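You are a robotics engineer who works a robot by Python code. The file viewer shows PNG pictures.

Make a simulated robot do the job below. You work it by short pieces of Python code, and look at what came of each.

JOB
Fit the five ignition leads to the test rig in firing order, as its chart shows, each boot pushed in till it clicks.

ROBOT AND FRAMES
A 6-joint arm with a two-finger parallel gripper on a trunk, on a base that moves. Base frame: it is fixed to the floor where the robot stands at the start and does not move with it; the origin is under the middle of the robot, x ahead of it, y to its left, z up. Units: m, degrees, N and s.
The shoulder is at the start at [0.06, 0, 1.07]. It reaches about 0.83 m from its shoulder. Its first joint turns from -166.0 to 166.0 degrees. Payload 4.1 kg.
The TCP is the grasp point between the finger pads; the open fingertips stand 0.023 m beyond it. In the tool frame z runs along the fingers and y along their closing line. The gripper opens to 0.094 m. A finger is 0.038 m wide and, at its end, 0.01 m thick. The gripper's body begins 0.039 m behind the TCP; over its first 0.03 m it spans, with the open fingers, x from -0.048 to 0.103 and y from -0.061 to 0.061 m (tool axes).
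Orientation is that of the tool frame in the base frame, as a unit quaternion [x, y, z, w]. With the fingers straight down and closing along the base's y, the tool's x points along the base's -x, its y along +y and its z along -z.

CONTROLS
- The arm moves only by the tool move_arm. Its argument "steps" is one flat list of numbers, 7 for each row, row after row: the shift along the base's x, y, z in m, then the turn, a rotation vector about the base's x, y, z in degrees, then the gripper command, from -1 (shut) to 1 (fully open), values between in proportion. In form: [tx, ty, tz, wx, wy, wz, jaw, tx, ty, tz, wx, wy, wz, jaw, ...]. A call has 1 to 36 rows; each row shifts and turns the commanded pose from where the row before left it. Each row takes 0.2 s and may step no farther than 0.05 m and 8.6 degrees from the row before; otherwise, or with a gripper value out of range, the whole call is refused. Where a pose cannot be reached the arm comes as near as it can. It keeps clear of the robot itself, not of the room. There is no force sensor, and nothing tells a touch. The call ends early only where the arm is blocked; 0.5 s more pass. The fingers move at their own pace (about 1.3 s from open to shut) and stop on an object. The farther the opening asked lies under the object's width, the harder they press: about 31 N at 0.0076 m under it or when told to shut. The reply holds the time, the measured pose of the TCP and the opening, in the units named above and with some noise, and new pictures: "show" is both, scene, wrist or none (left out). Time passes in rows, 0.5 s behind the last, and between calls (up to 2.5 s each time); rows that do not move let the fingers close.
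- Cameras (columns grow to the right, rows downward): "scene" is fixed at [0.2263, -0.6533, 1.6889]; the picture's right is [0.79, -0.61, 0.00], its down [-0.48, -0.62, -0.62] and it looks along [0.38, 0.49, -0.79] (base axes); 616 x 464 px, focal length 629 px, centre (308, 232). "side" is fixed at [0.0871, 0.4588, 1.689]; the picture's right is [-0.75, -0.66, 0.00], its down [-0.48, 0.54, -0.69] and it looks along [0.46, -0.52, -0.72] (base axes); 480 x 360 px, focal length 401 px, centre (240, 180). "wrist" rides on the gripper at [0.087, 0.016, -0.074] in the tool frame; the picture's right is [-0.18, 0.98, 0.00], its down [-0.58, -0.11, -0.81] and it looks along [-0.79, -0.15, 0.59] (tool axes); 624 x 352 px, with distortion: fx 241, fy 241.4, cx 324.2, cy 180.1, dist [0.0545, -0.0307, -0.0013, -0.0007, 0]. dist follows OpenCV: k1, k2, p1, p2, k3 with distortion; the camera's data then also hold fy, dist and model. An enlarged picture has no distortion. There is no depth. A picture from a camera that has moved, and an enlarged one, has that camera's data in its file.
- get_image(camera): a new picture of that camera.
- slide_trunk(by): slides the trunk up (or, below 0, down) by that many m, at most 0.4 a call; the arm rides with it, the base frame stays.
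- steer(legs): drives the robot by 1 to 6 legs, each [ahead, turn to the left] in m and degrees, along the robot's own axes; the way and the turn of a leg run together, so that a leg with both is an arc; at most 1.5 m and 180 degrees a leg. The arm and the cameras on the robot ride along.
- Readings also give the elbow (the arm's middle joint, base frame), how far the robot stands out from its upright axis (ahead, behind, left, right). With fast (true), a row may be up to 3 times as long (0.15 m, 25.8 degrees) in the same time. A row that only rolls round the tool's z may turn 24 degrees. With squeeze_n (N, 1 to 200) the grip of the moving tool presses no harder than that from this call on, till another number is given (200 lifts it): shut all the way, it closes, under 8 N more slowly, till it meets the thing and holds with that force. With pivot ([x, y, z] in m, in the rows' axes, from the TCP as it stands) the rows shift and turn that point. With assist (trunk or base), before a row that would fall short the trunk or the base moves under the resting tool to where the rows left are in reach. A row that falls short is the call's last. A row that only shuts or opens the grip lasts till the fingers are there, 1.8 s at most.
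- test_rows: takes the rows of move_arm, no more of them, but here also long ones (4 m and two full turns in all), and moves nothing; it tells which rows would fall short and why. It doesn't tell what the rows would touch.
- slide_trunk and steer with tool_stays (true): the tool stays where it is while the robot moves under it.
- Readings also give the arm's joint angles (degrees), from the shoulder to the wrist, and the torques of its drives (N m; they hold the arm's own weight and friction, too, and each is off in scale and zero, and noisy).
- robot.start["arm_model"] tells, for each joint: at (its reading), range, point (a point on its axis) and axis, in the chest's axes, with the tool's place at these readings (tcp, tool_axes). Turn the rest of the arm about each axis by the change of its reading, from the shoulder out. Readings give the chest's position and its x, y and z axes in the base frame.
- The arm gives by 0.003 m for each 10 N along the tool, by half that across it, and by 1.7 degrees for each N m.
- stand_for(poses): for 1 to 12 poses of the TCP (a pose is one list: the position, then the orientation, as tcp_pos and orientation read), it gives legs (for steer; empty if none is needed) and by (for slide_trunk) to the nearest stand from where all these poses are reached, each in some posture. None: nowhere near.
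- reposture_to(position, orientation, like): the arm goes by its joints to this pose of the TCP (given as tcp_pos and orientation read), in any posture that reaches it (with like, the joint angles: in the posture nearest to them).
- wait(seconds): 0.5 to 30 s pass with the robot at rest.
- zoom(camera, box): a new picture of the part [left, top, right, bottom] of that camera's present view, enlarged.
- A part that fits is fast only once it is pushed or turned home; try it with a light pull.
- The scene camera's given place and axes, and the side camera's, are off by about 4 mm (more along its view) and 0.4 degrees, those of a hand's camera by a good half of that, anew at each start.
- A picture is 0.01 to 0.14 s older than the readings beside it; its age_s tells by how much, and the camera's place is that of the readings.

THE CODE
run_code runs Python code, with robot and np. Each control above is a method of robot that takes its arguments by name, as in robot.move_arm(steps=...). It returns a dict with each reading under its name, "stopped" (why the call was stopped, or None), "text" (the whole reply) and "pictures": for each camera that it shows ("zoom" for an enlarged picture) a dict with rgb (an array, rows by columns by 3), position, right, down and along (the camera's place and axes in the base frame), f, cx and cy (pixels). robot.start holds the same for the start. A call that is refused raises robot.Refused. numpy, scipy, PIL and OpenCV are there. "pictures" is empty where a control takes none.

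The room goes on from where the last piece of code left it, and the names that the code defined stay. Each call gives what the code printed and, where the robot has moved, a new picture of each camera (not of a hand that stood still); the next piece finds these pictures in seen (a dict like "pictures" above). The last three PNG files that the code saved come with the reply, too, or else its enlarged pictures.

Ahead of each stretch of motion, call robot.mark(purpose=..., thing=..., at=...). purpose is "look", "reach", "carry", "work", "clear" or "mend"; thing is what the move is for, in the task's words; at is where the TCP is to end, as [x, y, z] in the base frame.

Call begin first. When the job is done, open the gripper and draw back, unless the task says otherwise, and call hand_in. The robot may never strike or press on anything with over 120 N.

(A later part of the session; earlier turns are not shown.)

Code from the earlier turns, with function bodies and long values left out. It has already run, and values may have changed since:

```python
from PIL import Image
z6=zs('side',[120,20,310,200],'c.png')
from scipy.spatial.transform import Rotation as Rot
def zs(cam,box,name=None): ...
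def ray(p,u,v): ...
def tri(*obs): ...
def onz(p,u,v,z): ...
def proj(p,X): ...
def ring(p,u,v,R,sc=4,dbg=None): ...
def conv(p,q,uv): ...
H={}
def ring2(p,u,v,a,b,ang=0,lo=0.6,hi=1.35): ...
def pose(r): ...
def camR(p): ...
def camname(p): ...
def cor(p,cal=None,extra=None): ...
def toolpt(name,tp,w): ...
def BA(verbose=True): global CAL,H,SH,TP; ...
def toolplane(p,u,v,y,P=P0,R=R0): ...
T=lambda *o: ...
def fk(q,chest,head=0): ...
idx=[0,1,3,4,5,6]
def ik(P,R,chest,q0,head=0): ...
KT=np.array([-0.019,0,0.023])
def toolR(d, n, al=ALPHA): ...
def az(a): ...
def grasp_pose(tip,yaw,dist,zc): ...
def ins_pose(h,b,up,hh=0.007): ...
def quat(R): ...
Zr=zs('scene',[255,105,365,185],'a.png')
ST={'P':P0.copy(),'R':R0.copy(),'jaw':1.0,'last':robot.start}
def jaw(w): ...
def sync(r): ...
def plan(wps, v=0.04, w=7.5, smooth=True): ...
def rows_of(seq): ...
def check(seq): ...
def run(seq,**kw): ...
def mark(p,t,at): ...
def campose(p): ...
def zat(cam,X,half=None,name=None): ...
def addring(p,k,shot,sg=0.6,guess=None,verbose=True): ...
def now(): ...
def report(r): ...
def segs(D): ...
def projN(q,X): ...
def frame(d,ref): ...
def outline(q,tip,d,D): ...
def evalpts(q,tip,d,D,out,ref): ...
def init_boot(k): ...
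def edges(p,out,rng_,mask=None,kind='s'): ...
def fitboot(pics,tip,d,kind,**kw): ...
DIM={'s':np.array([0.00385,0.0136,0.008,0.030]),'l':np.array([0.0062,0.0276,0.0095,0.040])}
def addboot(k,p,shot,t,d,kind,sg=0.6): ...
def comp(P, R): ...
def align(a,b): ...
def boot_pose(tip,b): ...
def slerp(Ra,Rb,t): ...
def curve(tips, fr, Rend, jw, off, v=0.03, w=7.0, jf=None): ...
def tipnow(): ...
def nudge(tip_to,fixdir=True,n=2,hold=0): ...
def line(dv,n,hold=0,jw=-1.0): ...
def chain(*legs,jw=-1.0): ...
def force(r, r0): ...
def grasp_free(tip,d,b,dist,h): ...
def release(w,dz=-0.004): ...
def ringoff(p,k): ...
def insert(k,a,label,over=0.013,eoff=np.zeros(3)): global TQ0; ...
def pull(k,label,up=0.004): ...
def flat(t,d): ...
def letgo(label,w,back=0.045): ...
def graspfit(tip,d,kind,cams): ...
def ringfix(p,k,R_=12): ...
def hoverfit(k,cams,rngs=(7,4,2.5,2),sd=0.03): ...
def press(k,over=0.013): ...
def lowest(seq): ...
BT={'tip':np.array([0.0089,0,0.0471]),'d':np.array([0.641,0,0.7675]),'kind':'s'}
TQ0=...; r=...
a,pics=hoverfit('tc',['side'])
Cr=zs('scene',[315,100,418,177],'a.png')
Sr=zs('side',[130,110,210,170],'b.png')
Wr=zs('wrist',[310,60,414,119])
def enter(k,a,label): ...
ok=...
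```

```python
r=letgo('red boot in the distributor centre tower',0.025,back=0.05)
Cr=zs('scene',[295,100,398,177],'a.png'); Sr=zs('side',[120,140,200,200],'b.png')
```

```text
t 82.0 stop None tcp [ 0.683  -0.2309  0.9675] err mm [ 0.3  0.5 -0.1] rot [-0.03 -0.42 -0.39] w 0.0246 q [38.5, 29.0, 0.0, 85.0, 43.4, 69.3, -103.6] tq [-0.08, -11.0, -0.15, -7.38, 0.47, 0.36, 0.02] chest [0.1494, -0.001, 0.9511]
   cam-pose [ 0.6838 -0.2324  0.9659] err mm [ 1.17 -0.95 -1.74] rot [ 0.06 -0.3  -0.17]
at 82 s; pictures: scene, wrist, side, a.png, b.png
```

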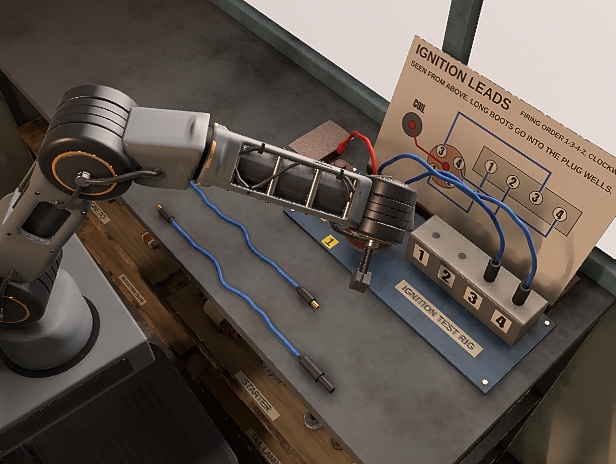

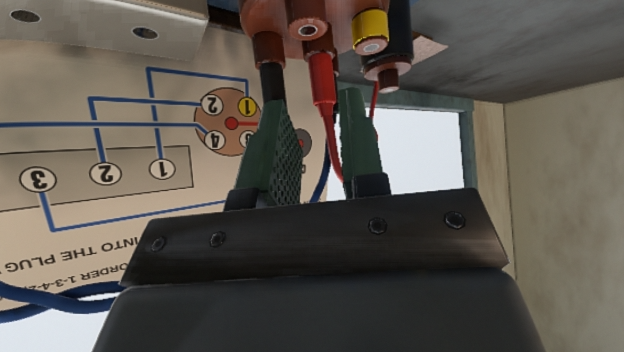

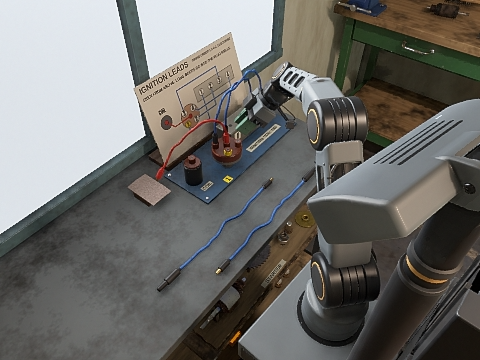

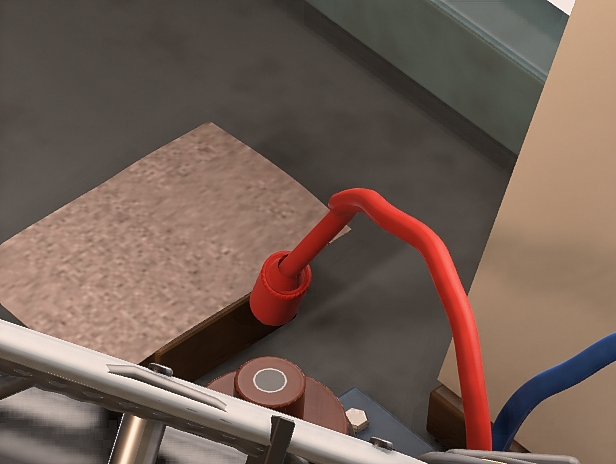

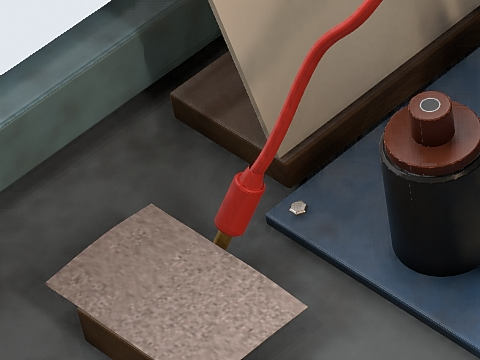

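```python
c0,e=T((Cr,286,274),(Sr,251,181)); s0,e2=T((Cr,274,303),(Sr,230,226)); print(c0,e,s0,e2,np.linalg.norm(c0-s0))
d0=(s0-c0)/np.linalg.norm(s0-c0)
a=fitboot([Cr,Sr],s0+d0*0.0136,d0,'s',rngs=(5,3,2),name='c.png')
print('paper',T((Cr,351,230),(Sr,152,205)),T((Cr,210,123),(Sr,47,284)),T((Zr,317,344),(Sr,307,307)))
print('chart BL',T((Cr,439,383),(Sr,272,158)),'chart edge',T((Cr,575,0),(z6,100,185)))
print('stand corner',onz(cor(Sr),291,186,0.8),onz(cor(Sr),175,118,0.8),'plate corner',onz(cor(Sr),267,214,0.808))
print('paper now vs start',proj(cor(Cr),T((Zr,553,194),(Sr,152,205))[0]))
```

```text
[ 0.8112 -0.0101  0.8558] [0.0001046466800976168, 0.00010464668009771622] [0.8183 0.0024 0.8291] [4.7539342510696525e-06, 4.753934250925765e-06] 0.030350506777855387
tip [0.8217 0.0084 0.817 ] d [ 0.2321  0.4206 -0.8771] D  n [50, 69] med 0.4 sd mm [0.11 0.11 0.14] deg [0.19 0.18]
paper (array([0.8629, 0.0165, 0.8248]), [0.00027250081673060915, 0.0002725008167303049]) (array([0.8585, 0.085 , 0.8251]), [0.0002572876456792668, 0.0002572876456794251]) (array([0.7532, 0.0103, 0.8233]), [0.0002872908520537251, 0.0002872908520537362])
chart BL (array([ 0.8462, -0.049 ,  0.8187]), [0.0015786161939488595, 0.0015786161939489443]) chart edge (array([ 0.8889, -0.055 ,  0.9801]), [0.02088184406271226, 0.02088184406271246])
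stand corner [ 0.8414 -0.0531  0.8   ] [ 0.9267 -0.0461  0.8   ] plate corner [ 0.8286 -0.0269  0.808 ]
paper now vs start [350.8702 230.9654]
at 82 s; pictures: c.png
```

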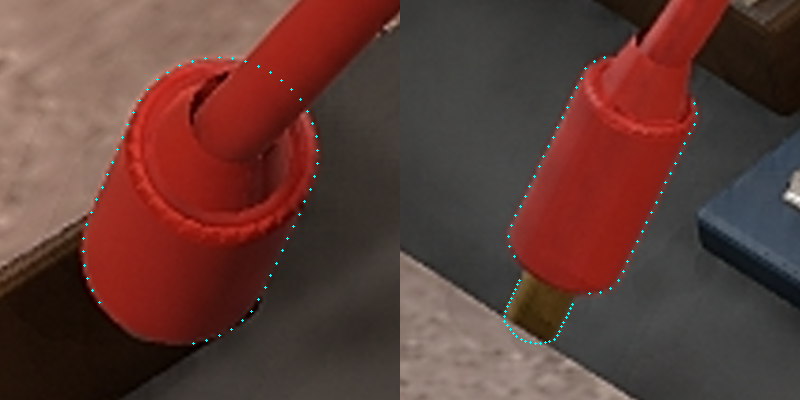

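```python
RD=(a[0],a[1])
def boxpts(x,y,z,s=0.004):
    g=[np.linspace(a_,b_,max(2,int((b_-a_)/s)+1)) for a_,b_ in(x,y,z)]
    X=np.stack(np.meshgrid(*g,indexing='ij'),-1); m=np.zeros(X.shape[:3],bool); m[[0,-1]]=1; m[:,[0,-1]]=1; m[:,:,[0,-1]]=1; return X[m]
def handpts(w):
    L=[]
    for sg in(1,-1):
        for zz,th,xw in(((0,0.023),0.010,0.019),((-0.039,0),0.017,0.023)):
            p=boxpts((-xw,xw),(w/2,w/2+th),zz,0.003); p[:,1]*=sg; L.append(p)
    L+=[boxpts((-0.027,0.027),(-0.047,0.047),(-0.10,-0.039)),boxpts((-0.048,-0.027),(-0.035,0.035),(-0.09,-0.039)),boxpts((0.069,0.105),(-0.002,0.034),(-0.095,-0.058)),boxpts((0.03,0.085),(0.004,0.022),(-0.108,-0.088)),boxpts((-0.04,0.04),(-0.042,0.042),(-0.22,-0.10),0.008)]
    return np.vstack(L)
def dcyl(X,c,r,z0,z1):
    a_=np.linalg.norm(X[:,:2]-c[:2],axis=1)-r; b_=np.maximum(z0-X[:,2],X[:,2]-z1); return (np.hypot(np.maximum(a_,0),np.maximum(b_,0))+np.minimum(np.maximum(a_,b_),0)).min()
def dbox(X,c,h,yaw=3.25):
    Y=(X-c)@Rot.from_euler('z',yaw,degrees=True).as_matrix(); q=np.abs(Y)-h; return (np.linalg.norm(np.maximum(q,0),axis=1)+np.minimum(q.max(1),0)).min()
FILLED={'t4','t3','tc','w4','w3'}
def clear(P,R,w,skip=()):
    X=P+handpts(w)@R.T; o={'bench':X[:,2].min()-0.8,'paper':dbox(X,np.array([0.806,0.047,0.815]),np.array([0.056,0.036,0.015])),'plate':dbox(X,np.array([0.754,-0.27,0.804]),np.array([0.09,0.24,0.005])),
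      'coil':dcyl(X,H['coil'],0.027,0.8,0.885),'cap':dcyl(X,H['tc'],0.049,0.8,0.883),'block':dbox(X,(H['w2']+H['w3'])/2-[0,0,0.035],np.array([0.031,0.113,0.035]))}
    for k in('coil','t1','t2','t3','t4','tc'): o['T'+k]=dcyl(X,H[k],0.0102,0.88,0.9002)
    for k in FILLED: o['B'+k]=dcyl(X,H[k],0.008 if k[0]!='w' else 0.0095,H[k][2],H[k][2]+(0.038 if k[0]!='w' else 0.048))
    Y=X[(X[:,1]<-0.045)&(X[:,2]<1.07)]
    if len(Y): o['chart']=((0.846-0.057*(Y[:,1]+0.049)+(Y[:,2]-0.819)*0.315-Y[:,0])*0.95).min()
    return sorted([(round(float(v)*1e3,1),k) for k,v in o.items() if k not in skip])[:3]
ch=np.array(ST['last']['chest position'])
for b in(90,105,120,135,150,165):
    Pg,Rg=grasp_free(*RD,b,0.0136+0.0235,0.008); q,e=ik(Pg,Rg,ch,[0,50,0,60,-30,60,60]); print(b,clear(Pg,Rg,0.036),clear(Pg,Rg,0.014),np.round(q[idx]),round(e,1))
```

```text
90 [(-0.4, 'paper'), (29.6, 'bench'), (30.1, 'coil')] [(2.4, 'paper'), (30.1, 'coil'), (32.4, 'bench')] [ -6.  44.  73. -21.  52. 110.] 0.0
105 [(-4.9, 'paper'), (20.8, 'coil'), (25.1, 'bench')] [(-1.0, 'paper'), (20.8, 'coil'), (29.0, 'bench')] [ -6.  39.  85. -28.  36. 104.] 0.0
120 [(-2.0, 'paper'), (13.6, 'coil'), (21.0, 'bench')] [(-2.9, 'paper'), (13.6, 'coil'), (25.7, 'bench')] [ -5.  35.  94. -37.  22. 101.] 0.0
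135 [(3.1, 'paper'), (7.0, 'coil'), (17.6, 'bench')] [(-2.0, 'paper'), (7.0, 'coil'), (18.8, 'Tcoil')] [ -3.  33. 100. -53.  10. 106.] 0.0
150 [(-3.4, 'coil'), (7.0, 'paper'), (12.3, 'Tcoil')] [(-3.4, 'coil'), (1.7, 'paper'), (12.3, 'Tcoil')] [ -0.  32. 105.  -1.  -4.  41.] 0.0
165 [(-9.9, 'coil'), (0.9, 'Tcoil'), (4.5, 'paper')] [(-9.9, 'coil'), (-0.7, 'paper'), (0.9, 'Tcoil')] [  3.  33. 107. -39. -15.  67.] 0.0
at 82 s; pictures: none, as the robot has not moved
```

```python
def grasp_free2(tip,d,b,dist,h,al):
    d=np.array(d)/np.linalg.norm(d); n=-az(b); n=n-d*(n@d); n/=np.linalg.norm(n); R=toolR(d,n,al)
    K=np.array(tip)-d*dist+n*h; return K-R@KT,R
for al in(50,54):
  for b in(65,75,85):
    Pg,Rg=grasp_free2(*RD,b,0.0136+0.0255,0.008,al); q,e=ik(Pg,Rg,ch,[0,50,0,60,-30,60,60]); print(al,b,clear(Pg,Rg,0.032),clear(Pg,Rg,0.014),np.round(q[idx]),round(e,1))
for b in(110,120,130):
    P_,R_=ins_pose(H['coil'],b,0.025); q,e=ik(P_,R_,ch,[0,50,0,60,-30,60,60]); print(b,clear(P_,R_,0.028),np.round(q[idx]),round(e,1))
Pg,Rg=grasp_free2(*RD,78,0.0136+0.0255,0.008,52); Pp=Pg-Rg[:,2]*0.02+np.array([0.003,0.022,0.012])
seq=curve([[0.635,-0.19,0.985],[0.655,-0.03,0.975],[0.765,0.055,0.93],Pp],[0.1,0.5,0.92,1],Rg,jaw(0.036),np.zeros(3),v=0.04); check(seq)
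cab=np.array([H['tc']+[0,0,0.04],H['tc']+[0.005,0.01,0.075],H['tc']+[0.025,0.045,0.095],H['tc']+[0.05,0.09,0.075],H['tc']+[0.07,0.14,0.02],RD[0]-RD[1]*0.06])
for p,R_,j in seq: X=p+handpts(0.036)@R_.T; print(np.round(p,3),clear(p,R_,0.036)[:2],np.round(min(np.linalg.norm(X-c,axis=1).min() for c in cab),3))
```

```text
50 65 [(9.1, 'paper'), (38.8, 'plate'), (39.1, 'bench')] [(9.4, 'paper'), (39.0, 'plate'), (39.4, 'bench')] [ -4.  58.  46. -11.  80. 121.] 0.0
50 75 [(6.3, 'paper'), (36.3, 'bench'), (40.0, 'plate')] [(7.5, 'paper'), (37.5, 'bench'), (40.0, 'plate')] [ -5.  51.  58. -15.  68. 116.] 0.0
50 85 [(3.3, 'paper'), (33.3, 'bench'), (33.8, 'coil')] [(5.3, 'paper'), (33.8, 'coil'), (35.3, 'bench')] [ -6.  46.  69. -19.  57. 111.] 0.0
54 65 [(11.7, 'paper'), (39.2, 'plate'), (41.7, 'bench')] [(12.0, 'paper'), (39.3, 'plate'), (42.0, 'bench')] [ -3.  56.  49.  -8.  77. 120.] 0.0
54 75 [(8.9, 'paper'), (36.3, 'coil'), (38.9, 'bench')] [(10.0, 'paper'), (36.3, 'coil'), (40.0, 'bench')] [ -4.  50.  60. -11.  66. 114.] 0.0
54 85 [(5.9, 'paper'), (29.7, 'coil'), (35.9, 'bench')] [(7.8, 'paper'), (29.7, 'coil'), (37.7, 'plate')] [ -4.  45.  70. -14.  55. 108.] 0.0
110 [(12.3, 'Tcoil'), (15.9, 'coil'), (68.2, 'cap')] [ -6.  30.  91. -47.  59. 101.] 0.0
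120 [(12.3, 'Tcoil'), (15.9, 'coil'), (65.9, 'cap')] [ -5.  26.  97. -49.  50.  96.] 0.0
130 [(12.3, 'Tcoil'), (15.9, 'coil'), (63.2, 'Bt3')] [ -4.  23. 102. -51.  42.  89.] 0.0
rows 22 max dq 18.2 max err 0.0 min pitch 27 end q [ -7.  48.   0.  59. -14.  69. 115.]
[ 0.654 -0.212  0.978] [(41.6, 'Btc'), (50.6, 'Tt2')] 0.043
[ 0.636 -0.194  0.985] [(53.6, 'Btc'), (64.1, 'Tt2')] 0.052
[ 0.635 -0.175  0.985] [(54.0, 'Btc'), (68.3, 'Tt2')] 0.051
[ 0.636 -0.155  0.984] [(57.1, 'Btc'), (65.0, 'Tt1')] 0.053
[ 0.637 -0.135  0.984] [(63.6, 'Btc'), (65.6, 'Tt1')] 0.06
[ 0.639 -0.115  0.983] [(70.5, 'Tt1'), (73.0, 'Btc')] 0.07
[ 0.642 -0.095  0.982] [(78.5, 'Tt1'), (82.5, 'Bt3')] 0.082
[ 0.645 -0.077  0.98 ] [(87.8, 'Tt1'), (91.1, 'Bt3')] 0.09
[ 0.648 -0.059  0.979] [(92.2, 'Tcoil'), (93.3, 'coil')] 0.099
[ 0.651 -0.043  0.977] [(90.0, 'Tcoil'), (90.5, 'coil')] 0.104
[ 0.655 -0.03   0.975] [(88.9, 'coil'), (89.3, 'Tcoil')] 0.108
[ 0.66  -0.017  0.973] [(87.7, 'coil'), (89.0, 'Tcoil')] 0.112
[ 0.667 -0.005  0.97 ] [(86.3, 'coil'), (88.7, 'Tcoil')] 0.109
[0.675 0.008 0.967] [(85.1, 'coil'), (88.7, 'Tcoil')] 0.105
[0.686 0.02  0.963] [(84.1, 'coil'), (89.1, 'Tcoil')] 0.101
[0.698 0.031 0.959] [(83.5, 'coil'), (90.1, 'Tcoil')] 0.097
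[0.712 0.04  0.953] [(83.2, 'coil'), (91.5, 'Tcoil')] 0.093
[0.727 0.047 0.947] [(83.1, 'coil'), (93.2, 'Tcoil')] 0.09
[0.743 0.053 0.94 ] [(82.0, 'paper'), (83.1, 'coil')] 0.084
[0.761 0.055 0.932] [(71.0, 'paper'), (83.1, 'coil')] 0.072
[0.783 0.05  0.919] [(57.8, 'paper'), (78.3, 'coil')] 0.054
[0.814 0.034 0.898] [(37.8, 'paper'), (67.8, 'bench')] 0.035
at 82 s; pictures: none, as the robot has not moved
```

```python
mark('reach','far boot of the red coil lead',Pp)
r=run(seq)
m=RD[0]-RD[1]*0.022
Wl=zat('wrist',m,half=90,name='a.png'); Cr2=zat('scene',m,name='b.png'); Sr2=zat('side',m)
a=fitboot([Wl,Cr2,Sr2],*RD,'s',name='c.png',rngs=(10,7,4,2.5,2))
```

```text
t 87.0 stop None tcp [0.814  0.0326 0.8992] err mm [-0.3 -1.5  1.2] rot [-0.08  0.12 -0.34] w 0.0355 q [-7.0, 48.1, 0.0, 58.8, -14.0, 68.8, 114.6] tq [-0.17, -14.32, -0.25, -7.47, -0.2, -0.22, 0.0] chest [0.1493, 0.0004, 0.9527]
   cam-pose [0.8142 0.0328 0.8981] err mm [-0.14 -1.36  0.13] rot [-0.17  0.13 -0.26]
tip [0.8204 0.0087 0.8181] d [ 0.2373  0.4513 -0.8602] D  n [70, 38, 42] med 0.84 sd mm [0.05 0.1  0.08] deg [0.21 0.1 ]
at 87 s; pictures: scene, wrist, side, a.png, b.png, c.png
```

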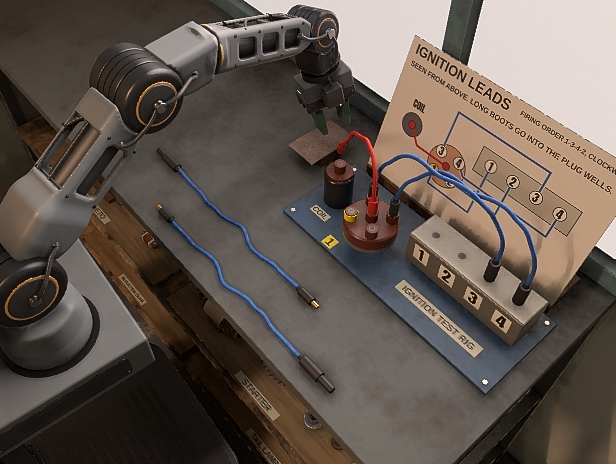

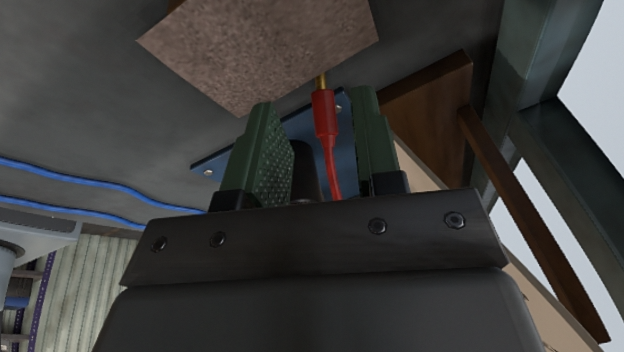

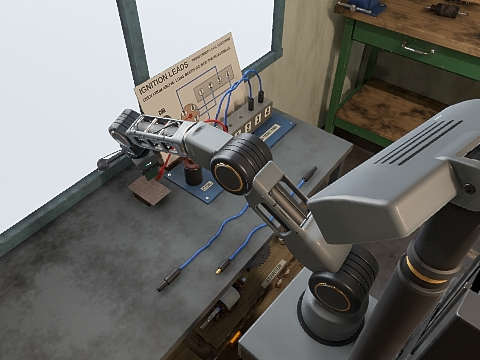

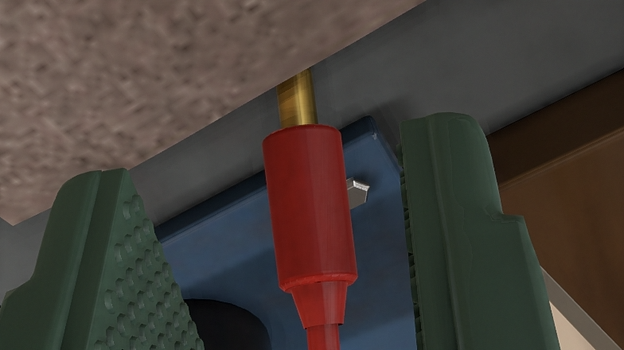

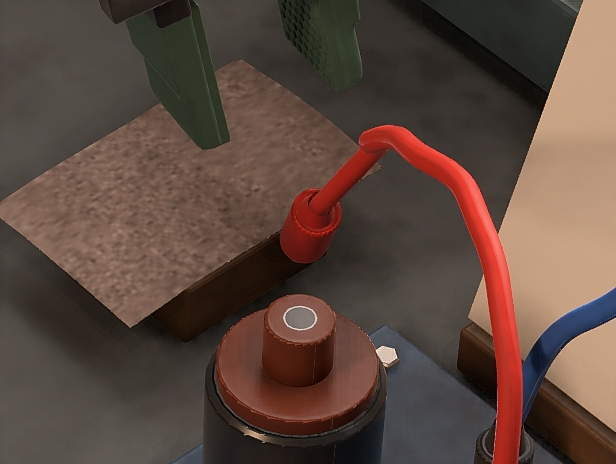

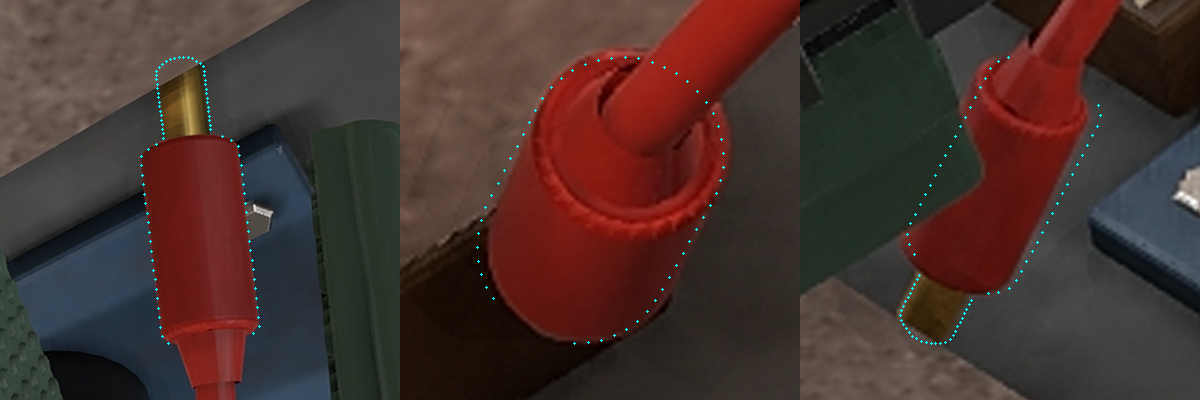

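```python
mark('reach','far boot of the red coil lead',Pg)
seq=plan([(Pg,Rg,jaw(0.036),0.012)]); seq+=[(Pg,Rg,-1.0)]
r=run(seq)
P,R=now(); t_=R.T@(RD[0]-P); d_=R.T@RD[1]; print(t_,d_); t_[1]=0; d_[1]=0; BT={'tip':t_,'d':d_/np.linalg.norm(d_),'kind':'s'}
if 0.012<r['grip_width']<0.0165:
    tgt=H['coil']+[0,0,0.007]; Pe,Re=boot_pose(tgt,118)
    seq=curve([RD[0]-RD[1]*0.025+[0,-0.004,0],[0.795,-0.025,0.895],[0.76,-0.062,0.922],tgt+[0,0,0.004],tgt],[0.03,0.5,0.95,1,1],Re,-1.0,BT['tip']); check(seq)
    print([clear(p,R_,0.014)[0] for p,R_,j in seq])
    mark('carry','far boot of the red coil lead to the coil tower',Pe)
    r=run(seq); TQ0=r['joint torques']
    a,pics=hoverfit('coil',['scene'],rngs=(10,7,4,2.5,2))
```

```text
t 89.1 stop None tcp [0.8134 0.0084 0.8663] err mm [-0.2  0.5 -0.3] rot [-0.09  0.12 -0.27] w 0.0138 q [-4.6, 48.9, 0.0, 62.8, -14.4, 63.5, 113.4] tq [-0.07, -14.06, -0.17, -7.66, -0.13, -0.14, 0.03] chest [0.1494, 0.0004, 0.9527]
   cam-pose [0.8129 0.0094 0.866 ] err mm [-0.69  1.5  -0.61] rot [-0.1   0.04 -0.14]
[0.0101 0.0011 0.0487] [ 0.6174 -0.0007  0.7867]
rows 9 max dq 6.7 max err 0.0 min pitch 54 end q [ -5.  25.   0.  93. -45.  54.  92.]
[(31.5, 'paper'), (30.4, 'coil'), (34.6, 'coil'), (42.9, 'Tcoil'), (45.4, 'Tcoil'), (45.8, 'Tcoil'), (42.6, 'Tcoil'), (31.0, 'Tcoil'), (25.8, 'Tcoil')]
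t 91.5 stop None tcp [ 0.7367 -0.0558  0.9517] err mm [-0.9  0.3 -0.1] rot [-0.24  0.25 -0.04] w 0.0138 q [-5.0, 25.0, 0.0, 93.4, -44.6, 54.3, 91.5] tq [0.42, -11.28, -0.26, -7.4, -0.53, -0.03, -0.06] chest [0.1495, 0.0005, 0.9527]
   cam-pose [ 0.7384 -0.056   0.9511] err mm [ 0.83  0.01 -0.74] rot [-0.2   0.24  0.01]
wrist ring score 90.0 px [4.  3.4] mm [0.41 0.16 0.47]
scene ring score 63.3 px [ 0.2 -0. ] mm [ 0.05 -0.04  0.  ]
tip [ 0.7478 -0.075   0.9055] d [-0.0017  0.0078 -1.    ] D  n [50, 59] med 0.37 sd mm [0.04 0.07 0.04] deg [0.22 0.14]
in hand [0.0112 0.0001 0.0486] [0.6243 0.0074 0.7812] was [0.0101 0.     0.0487] [0.6174 0.     0.7867]
offset mm [-0.1469  0.5889  5.1971] dir [-0.0017  0.0078 -1.    ]
at 91 s; pictures: scene, wrist, side, a.png, b.png, c.png
```

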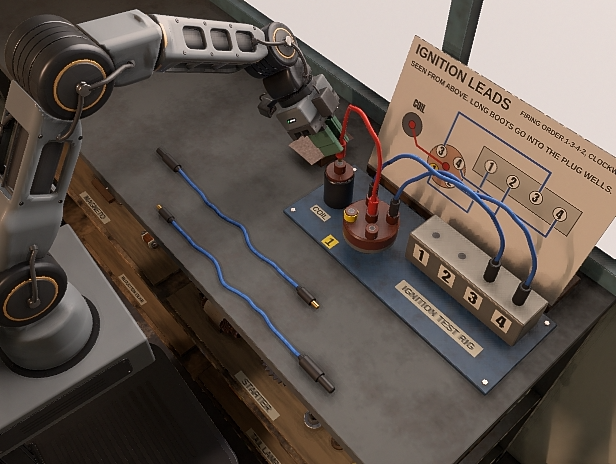

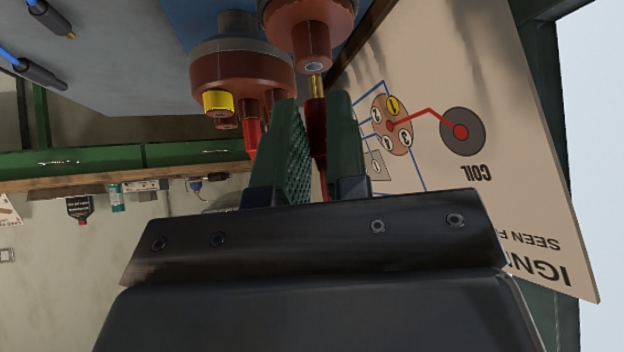

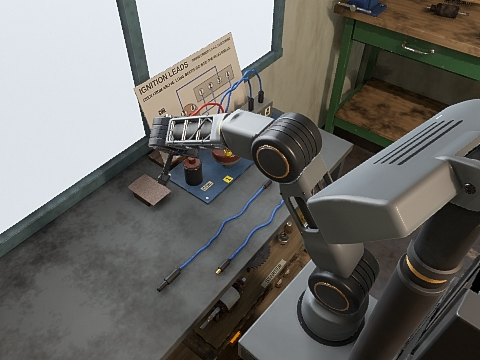

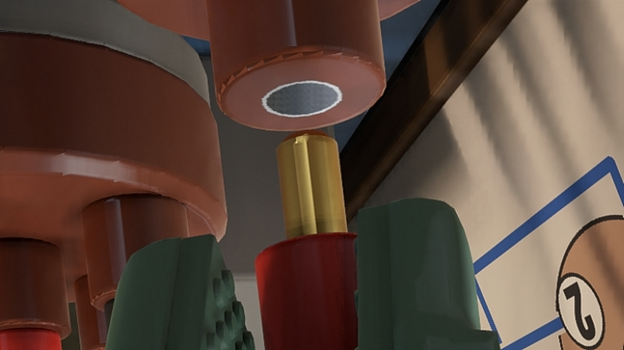

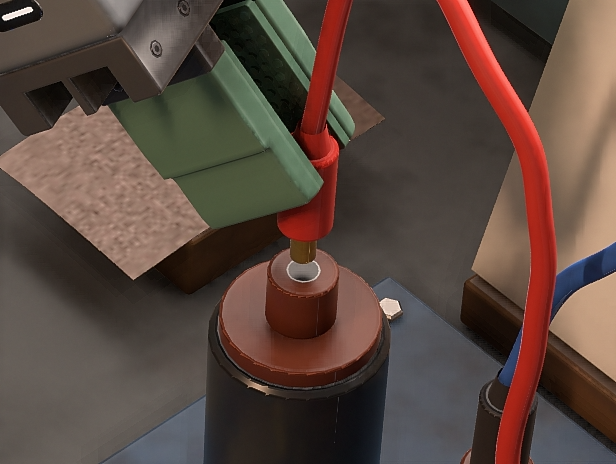

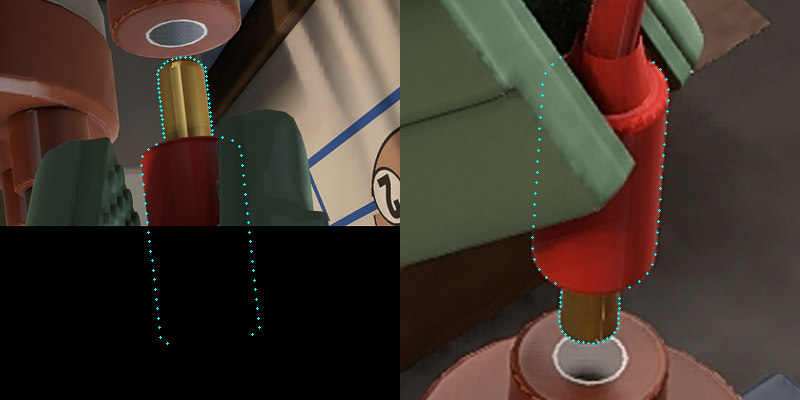

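```python
ok=enter('coil',a,'push the red boot into the coil tower')
if ok: ok=press('coil'); print(ok)
if ok: pull('coil','light pull on the red boot in the coil tower',up=0.0045)
else: zat('wrist',H['coil'],half=52,name='b.png')
```

```text
t 92.5 stop None tcp [ 0.737  -0.0559  0.9416] err mm [-0.7  0.7  1.5] rot [-0.25 -0.12  0.17] w 0.0138 q [-5.0, 25.7, 0.0, 94.4, -45.8, 52.9, 93.2] tq [-0.12, -9.25, -0.42, -5.53, -0.07, 0.36, -0.01] chest [0.1493, 0.0005, 0.9528]
   cam-pose [ 0.7377 -0.0568  0.9423] err mm [-0.06 -0.17  2.2 ] rot [-0.42 -0.24  0.08]
entered [-0.4837 -0.344  -3.4103] [-2.0918  1.1502 -3.5062]
t 93.7 stop None tcp [ 0.7357 -0.0564  0.9316] err mm [-2.   0.2 12.5] rot [-0.86 -0.64 -0.16] w 0.0138 q [-5.3, 26.7, 0.0, 95.2, -47.9, 51.8, 95.9] tq [-1.16, -0.45, -0.36, 1.01, 1.72, -1.01, 0.02] chest [0.1476, 0.0001, 0.9524]
   cam-pose [ 0.7364 -0.0548  0.93  ] err mm [-1.3   1.81 10.9 ] rot [-0.93 -0.74 -0.06]
pressed [ -1.3839   1.205  -15.4592] [ -1.7035   3.1974 -20.799 ]
True
t 94.7 stop None tcp [ 0.7364 -0.0554  0.9326] err mm [-1.3  1.2 -4. ] rot [-0.06  0.4  -0.27] w 0.0138 q [-4.9, 26.4, 0.0, 94.7, -45.8, 52.4, 93.6] tq [0.15, -13.98, 0.05, -9.65, -0.93, 0.5, 0.01] chest [0.15, 0.0001, 0.9512]
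   cam-pose [ 0.7383 -0.0561  0.9322] err mm [ 0.55  0.51 -4.46] rot [0.05 0.33 0.  ]
pulled [ -0.3614   0.695  -13.8318] [-0.2179  0.4141  5.5415]
at 95 s; pictures: scene, wrist, side, a.png, b.png
```

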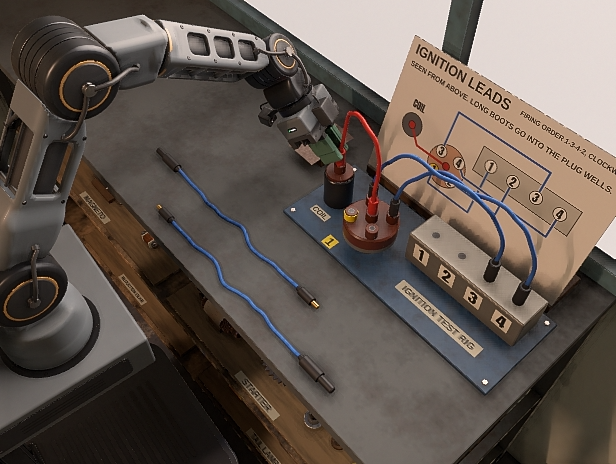

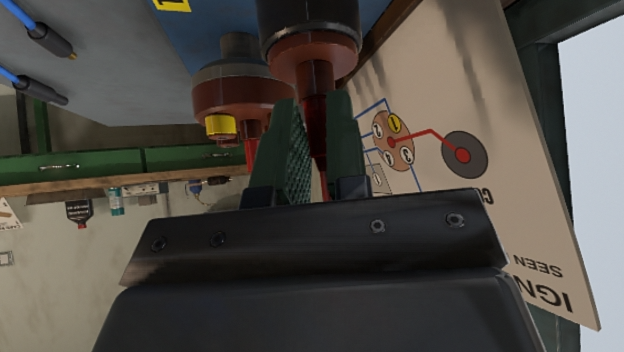

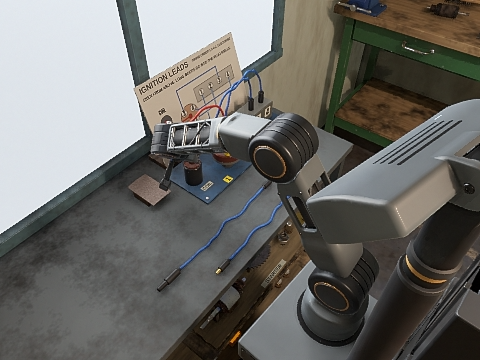

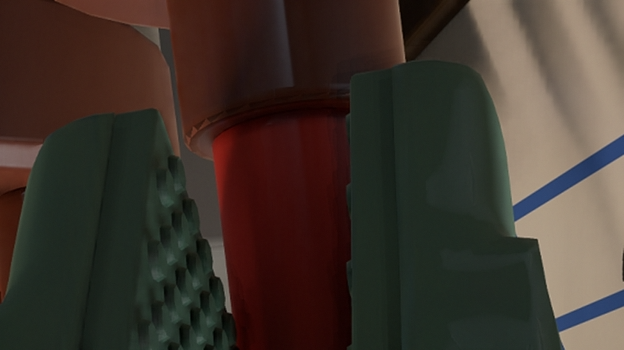

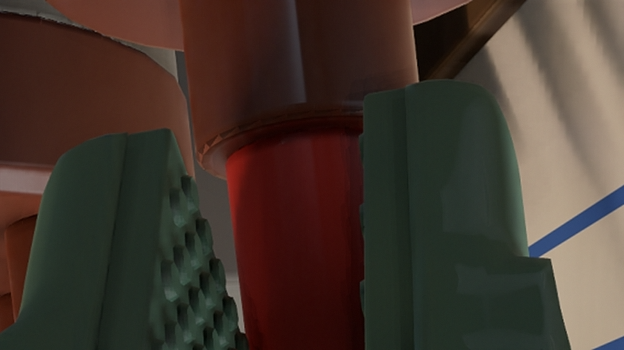

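```python
FILLED.add('coil')
Sn=zat('side',H['bA_s']); Cn=zat('scene',H['bA_s'])
t=H['bA_s']+az(93)*0.018; a=fitboot([Cn,Sn],t,az(93),'s',rngs=(4,2.5,2))
tipA,yawA=flat(a[0],a[1]); print(tipA,yawA)
r=letgo('red boot in the coil tower',0.03)
Pg,Rg=grasp_pose(tipA,yawA,0.0136+0.0235,0.8004)
seq=curve([[0.64,0.03,0.97],[0.53,0.06,0.925],Pg+[0.003,0,0.035],Pg+[0,0,0.008],Pg+[0,0,0.002],Pg],[0.25,0.8,1,1,1,1],Rg,jaw(0.036),np.zeros(3),v=0.04); check(seq)
print([clear(p,R_,0.036)[0] for p,R_,j in seq]); print(robot.test_rows(steps=rows_of(seq))['text'])
mark('reach','short boot of the third blue ignition lead',Pg)
r=run(seq)
def flatcheck(tip,yaw):
    m=tip-az(yaw)*0.02; Wq=zat('wrist',m,half=85,name='a.png')
    aw=fitboot([Wq],tip,az(yaw),'s',rngs=(12,7,4,2),sd=0.005,extra=lambda t,d:np.array([(t[2]-0.808)/0.0001]),name='c.png')
    P,R=now(); print(R.T@(aw[0]-P),R.T@aw[1],'K',P+R@KT); return R.T@(aw[0]-P),R.T@aw[1]
ih=flatcheck(tipA,yawA)
```

```text
tip [0.4749 0.1112 0.8072] d [-0.0503  0.9986 -0.0128] D  n [77, 84] med 0.27 sd mm [0.05 0.05 0.1 ] deg [0.23 0.26]
[0.4749 0.1112 0.808 ] 92.88562584393514
t 96.4 stop None tcp [ 0.7239 -0.0323  0.9672] err mm [-0.8 -0.2 -0.8] rot [-0.11  0.05  0.04] w 0.0295 q [-8.1, 22.1, 0.0, 95.0, -43.9, 57.0, 92.8] tq [-0.02, -10.42, 0.03, -7.85, -0.4, 0.05, -0.06] chest [0.1496, 0.0001, 0.9516]
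   cam-pose [ 0.7248 -0.0316  0.9666] err mm [ 0.15  0.52 -1.39] rot [-0.08  0.16  0.08]
rows 17 max dq 8.2 max err 0.0 min pitch 58 end q [ 14.  16.   0. 142.  59.  59.  25.]
[(49.3, 'Bcoil'), (76.1, 'Bcoil'), (100.0, 'Bcoil'), (118.1, 'Bcoil'), (131.3, 'coil'), (139.2, 'bench'), (133.4, 'bench'), (125.7, 'bench'), (117.2, 'bench'), (108.1, 'bench'), (98.6, 'bench'), (87.3, 'bench'), (68.3, 'bench'), (44.3, 'bench'), (13.3, 'bench'), (2.8, 'bench'), (0.4, 'bench')]
every row is in reach
t 100.0 stop None tcp [0.4768 0.0677 0.83  ] err mm [-0.2 -1.1  0.3] rot [-0.06  0.22 -0.1 ] w 0.0354 q [13.5, 15.9, 0.0, 141.9, 58.7, 59.1, 25.3] tq [-0.31, -6.88, 0.03, -4.04, 0.23, 0.92, 0.06] chest [0.1487, 0.0004, 0.9517]
   cam-pose [0.4764 0.0691 0.8308] err mm [-0.63  0.29  1.1 ] rot [-0.16 -0.01 -0.12]
tip [0.474  0.1113 0.8072] d [-0.0538  0.9986 -0.0002] D  n [90] med 0.66 sd mm [0.07 0.08 0.27] deg [0.12 0.26]
[ 0.0091 -0.0003  0.0476] [ 0.6448 -0.0056  0.7643] K [0.4762 0.0744 0.8015]
at 100 s; pictures: scene, wrist, side, a.png, c.png
```

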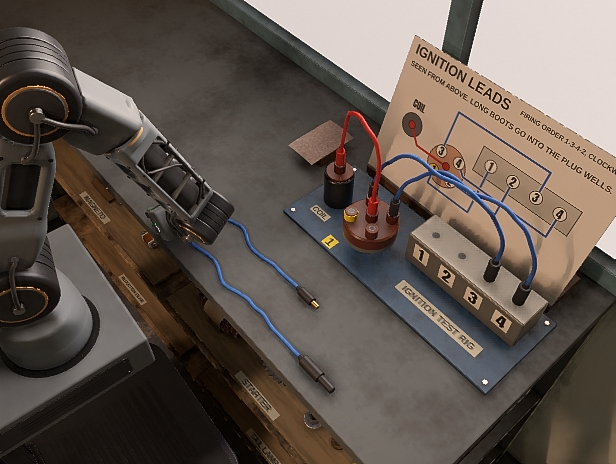

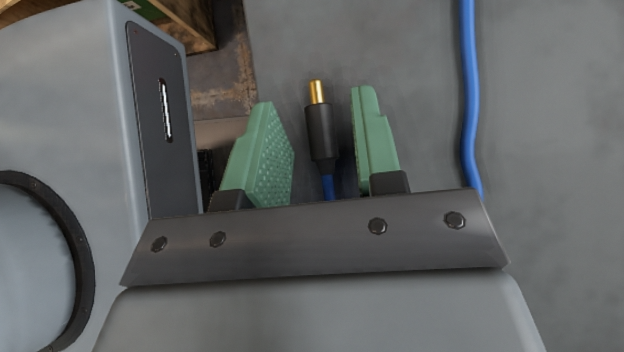

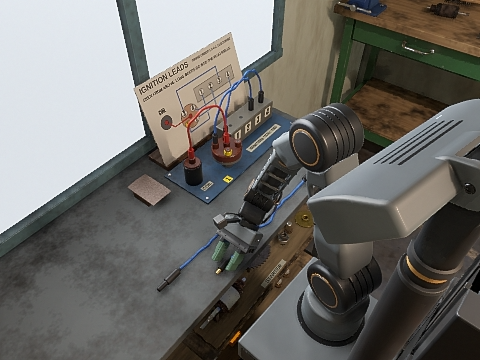

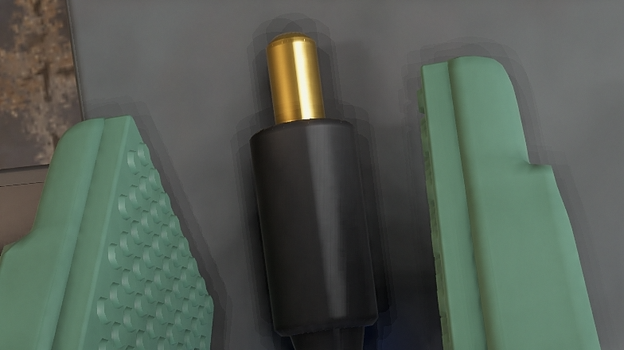

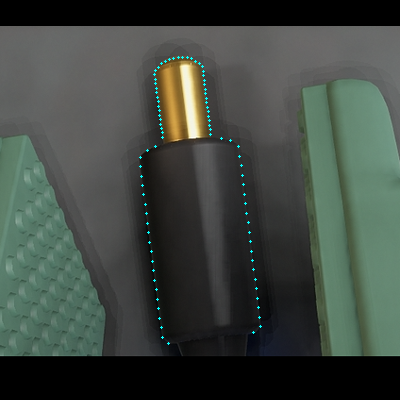

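```python
BT={'tip':np.array([0.0091,0,0.0474]),'d':np.array([0.645,0,0.764]),'kind':'s'}
r=run([(ST['P'],ST['R'],-1.0)])
if 0.012<r['grip_width']<0.0165:
    tgt=H['t1']+[0,0,0.006]; Pe,Re=boot_pose(tgt,140)
    seq=curve([[0.477,0.105,0.845],[0.53,0.01,0.93],[0.655,-0.125,0.935],tgt+[0,0,0.010],tgt+[0,0,0.002],tgt],[0.03,0.5,0.95,1,1,1],Re,-1.0,BT['tip']); check(seq)
    print([clear(p,R_,0.014)[0] for p,R_,j in seq[-6:]])
    mark('carry','short boot of the third blue ignition lead to distributor tower 1',Pe)
    r=run(seq); TQ0=r['joint torques']
    a,pics=hoverfit('t1',['scene'])
```

```text
t 101.0 stop None tcp [0.4771 0.0675 0.8301] err mm [ 0.1 -1.3  0.4] rot [-0.06  0.22 -0.1 ] w 0.0135 q [13.5, 15.9, 0.0, 141.8, 58.6, 59.1, 25.3] tq [0.01, -6.38, -0.26, -4.01, 0.34, 1.0, -0.03] chest [0.1487, 0.0004, 0.9517]
   cam-pose [0.4768 0.0688 0.8309] err mm [-0.23  0.04  1.2 ] rot [-0.19 -0.02 -0.13]
rows 19 max dq 7.8 max err 0.0 min pitch 25 end q [ 12.  11.   0. 115. -47.  25.  66.]
[(97.0, 'Bcoil'), (82.9, 'Tt1'), (56.6, 'Btc'), (29.1, 'Btc'), (22.3, 'Btc'), (21.4, 'Btc')]
t 105.3 stop None tcp [ 0.6757 -0.1548  0.9482] err mm [-0.3 -0.2 -0.1] rot [ 0.06 -0.08 -0.08] w 0.0135 q [12.0, 10.5, 0.0, 115.4, -46.8, 24.5, 66.2] tq [0.61, -8.57, -0.09, -7.33, -0.17, -0.43, -0.03] chest [0.1487, 0.0004, 0.9517]
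   cam-pose [ 0.6758 -0.154   0.9484] err mm [-0.24  0.57  0.07] rot [ 0.19 -0.09  0.1 ]
wrist ring score 90.0 px [10.6  1.2] mm [0.95 0.86 0.31]
scene ring score 35.8 px [-0. -0.] mm [-0.  0.  0.]
tip [ 0.6933 -0.1703  0.9055] d [ 0.0066  0.0135 -0.9999] D  n [49, 52] med 0.36 sd mm [0.05 0.06 0.04] deg [0.18 0.17]
in hand [ 0.009  -0.0002  0.0481] [0.647  0.011  0.7624] was [0.0091 0.     0.0474] [0.645 0.    0.764]
offset mm [-0.8217 -0.4935  5.2959] dir [ 0.0066  0.0135 -0.9999]
at 106 s; pictures: scene, wrist, side, a.png, b.png, c.png
```

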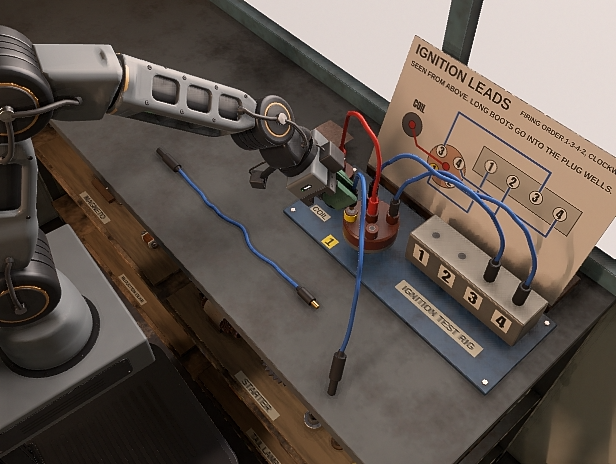

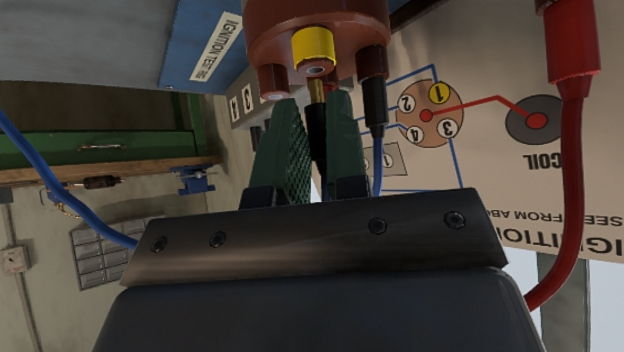

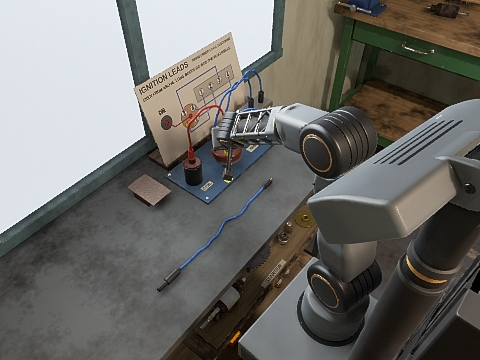

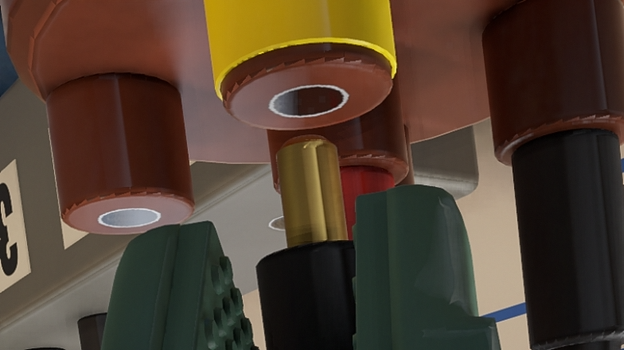

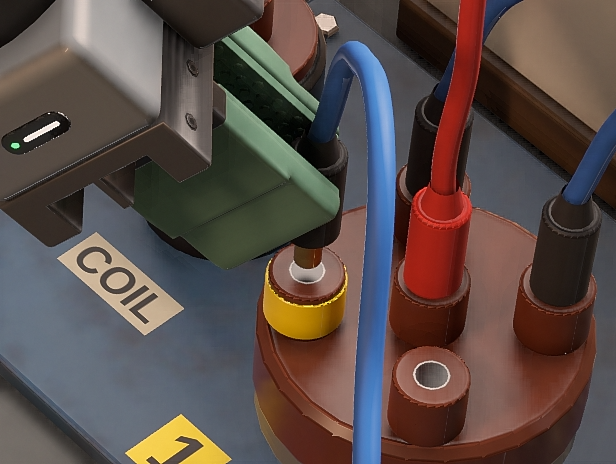

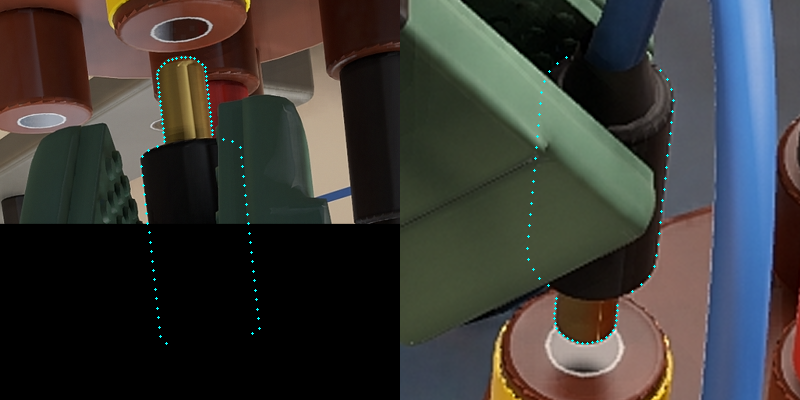

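```python
ok=enter('t1',a,'push the short boot into distributor tower 1')
if ok: ok=press('t1'); print(ok)
if ok: pull('t1','light pull on the boot in tower 1',up=0.0045)
else: zat('wrist',H['t1'],half=52,name='b.png')
Cl=zs('scene',[285,332,388,409],'c.png')
```

```text
t 106.8 stop None tcp [ 0.6752 -0.1548  0.9391] err mm [-1.6 -0.7  2.6] rot [-0.12 -0.24 -0.09] w 0.0135 q [11.9, 11.6, 0.0, 116.1, -50.1, 23.4, 69.8] tq [-0.03, -7.4, -0.1, -5.78, -0.07, -0.35, 0.03] chest [0.1484, 0.0004, 0.9518]
   cam-pose [ 0.6767 -0.1547  0.9383] err mm [-0.1  -0.55  1.75] rot [-0.08 -0.38  0.08]
entered [ 0.3882 -1.4109 -4.7334] [-1.4113  1.8087 -2.1374]
t 108.1 stop None tcp [ 0.6748 -0.1542  0.9291] err mm [-2.  -0.1 12.8] rot [-0.62 -0.99 -0.18] w 0.0135 q [11.7, 12.7, 0.0, 117.2, -56.8, 22.0, 76.9] tq [-2.15, -0.64, 0.03, 0.5, 0.77, -0.17, 0.0] chest [0.1474, 0.0001, 0.9515]
   cam-pose [ 0.6752 -0.1538  0.928 ] err mm [-1.64  0.36 11.67] rot [-0.66 -1.1  -0.07]
pressed [ -0.6544  -0.9837 -14.5947] [ -3.6425   6.7916 -14.8625]
True
t 109.1 stop None tcp [ 0.6769 -0.1547  0.9299] err mm [ 0.1 -0.6 -3.9] rot [ 0.34  0.59 -0.19] w 0.0135 q [12.0, 12.4, 0.0, 116.2, -50.1, 23.0, 70.0] tq [0.35, -11.89, 0.01, -10.98, -0.57, -0.85, -0.04] chest [0.1502, 0.0007, 0.9519]
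   cam-pose [ 0.6769 -0.1549  0.93  ] err mm [ 0.06 -0.76 -3.86] rot [ 0.38  0.3  -0.01]
pulled [  0.0127  -1.3084 -13.3604] [ 2.6046 -0.548   6.331 ]
at 109 s; pictures: scene, wrist, side, a.png, b.png, c.png
```

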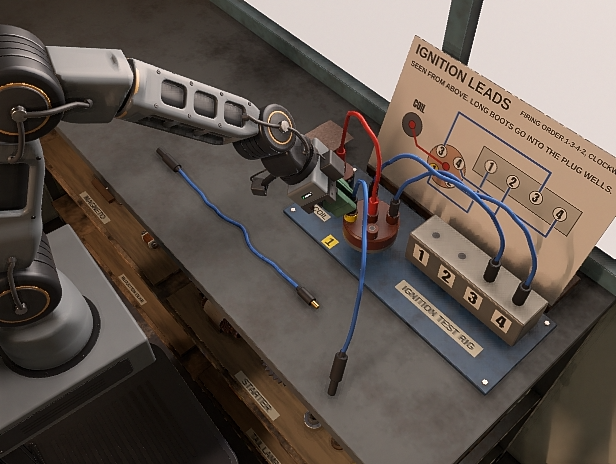

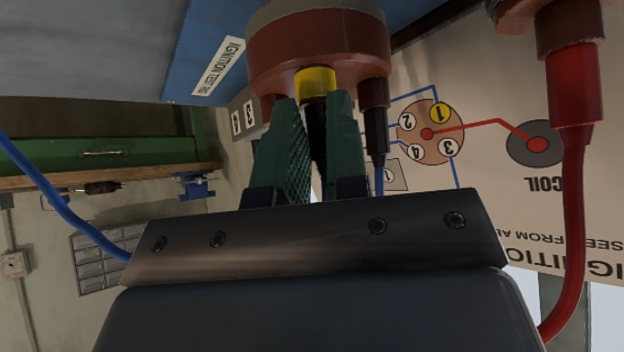

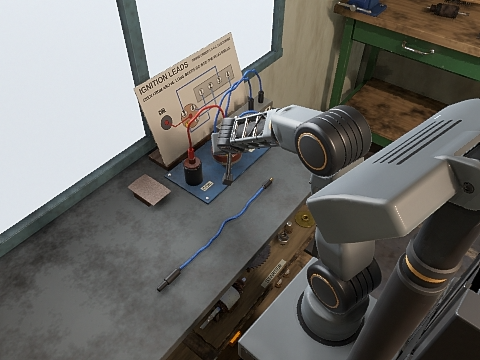

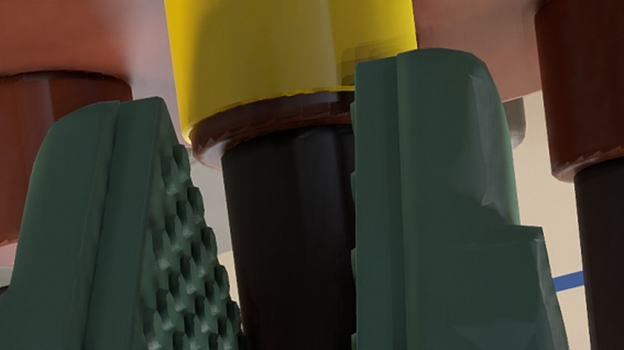

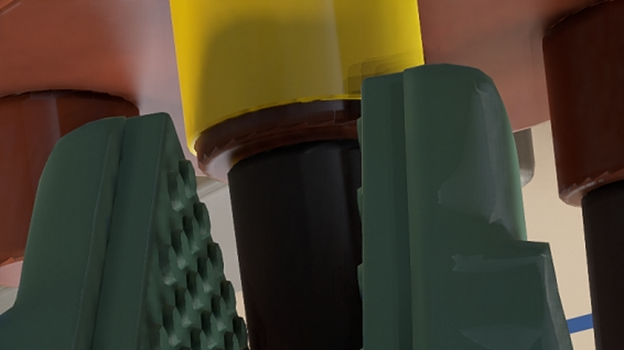

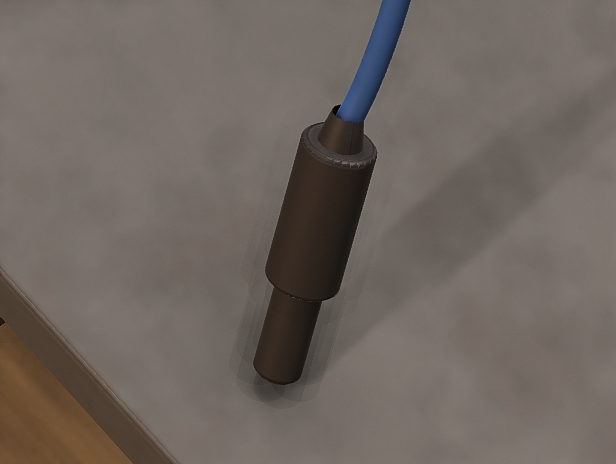

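```python
FILLED.add('t1')
q=cor(Cl); t0=onz(q,277,367,0.803); o,dr=ray(q,339,144)
bq=dr@(o-t0); disc=bq*bq-((o-t0)@(o-t0)-0.0676**2); cands=[o+dr*(-bq+s_*np.sqrt(disc)) for s_ in(1,-1)]; print(t0,cands)
c0=max(cands,key=lambda c:c[2])
a=fitboot([Cl],t0,t0-c0,'l',rngs=(7,4,2.5,2),extra=lambda t,d:np.array([(t[2]-0.8025)/0.0003]),name='c.png')
LD=(a[0],a[1]); bG=172
Pg,Rg=grasp_free(*LD,bG,0.0276+0.031,0.010); mv=-(Rg@np.array([-np.sin(np.radians(50)),0,np.cos(np.radians(50))])); Pp=Pg-Rg[:,2]*0.025+mv*0.022; print(Pg,Pp,clear(Pg,Rg,0.046))
r=letgo('short boot in distributor tower 1',0.028)
seq=curve([[0.57,-0.14,0.98],[0.485,-0.24,0.95],Pp],[0.25,0.8,1],Rg,jaw(0.046),np.zeros(3),v=0.035); check(seq); print(robot.test_rows(steps=rows_of(seq))['text'])
mark('reach','long boot of the third blue ignition lead',Pp)
r=run(seq)
m=LD[0]-LD[1]*0.035
Wl=zat('wrist',m,half=135,name='a.png'); Cl2=zat('scene',m,name='b.png')
a=fitboot([Wl,Cl2],*LD,'l',name='c.png',rngs=(14,10,7,4,2.5,2))
```

```text
[ 0.4992 -0.3633  0.803 ] [array([ 0.553 , -0.323 ,  0.7958]), array([ 0.5291, -0.347 ,  0.8614])]
tip [ 0.4986 -0.3639  0.8023] d [-0.4657 -0.2608 -0.8456] D  n [89] med 0.38 sd mm [0.12 0.12 0.36] deg [0.16 0.17]
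[ 0.5115 -0.3419  0.8641] [ 0.4871 -0.3264  0.8954] [(27.0, 'bench'), (130.4, 'plate'), (147.0, 'cap')]
t 110.8 stop None tcp [ 0.654  -0.137   0.9645] err mm [-0.6 -1.5  0.3] rot [ 0.09  0.03 -0.09] w 0.0273 q [9.8, 5.0, 0.0, 119.2, -45.4, 27.0, 66.0] tq [0.18, -7.19, 0.04, -7.59, -0.11, -0.25, -0.02] chest [0.1498, 0.0008, 0.9523]
   cam-pose [ 0.6545 -0.1356  0.9645] err mm [-0.11 -0.14  0.25] rot [ 0.11 -0.07 -0.02]
rows 10 max dq 16.0 max err 0.0 min pitch 24 end q [ 47.   8.   0. 124. -15.  24. -29.]
every row is in reach
t 113.2 stop None tcp [ 0.4861 -0.3256  0.8962] err mm [-1.   0.8  0.8] rot [-0.16 -0.01 -0.3 ] w 0.0455 q [46.9, 8.1, 0.0, 124.1, -15.8, 23.9, -28.5] tq [-0.27, -7.0, -0.01, -7.12, -0.1, -0.67, 0.01] chest [0.1489, -0.0005, 0.9523]
   cam-pose [ 0.4872 -0.3262  0.8966] err mm [0.09 0.15 1.18] rot [-0.03  0.   -0.13]
tip [ 0.4987 -0.3638  0.8018] d [-0.4813 -0.2701 -0.8339] D  n [83, 79] med 0.44 sd mm [0.05 0.03 0.07] deg [0.06 0.09]
at 113 s; pictures: scene, wrist, side, a.png, b.png, c.png
```

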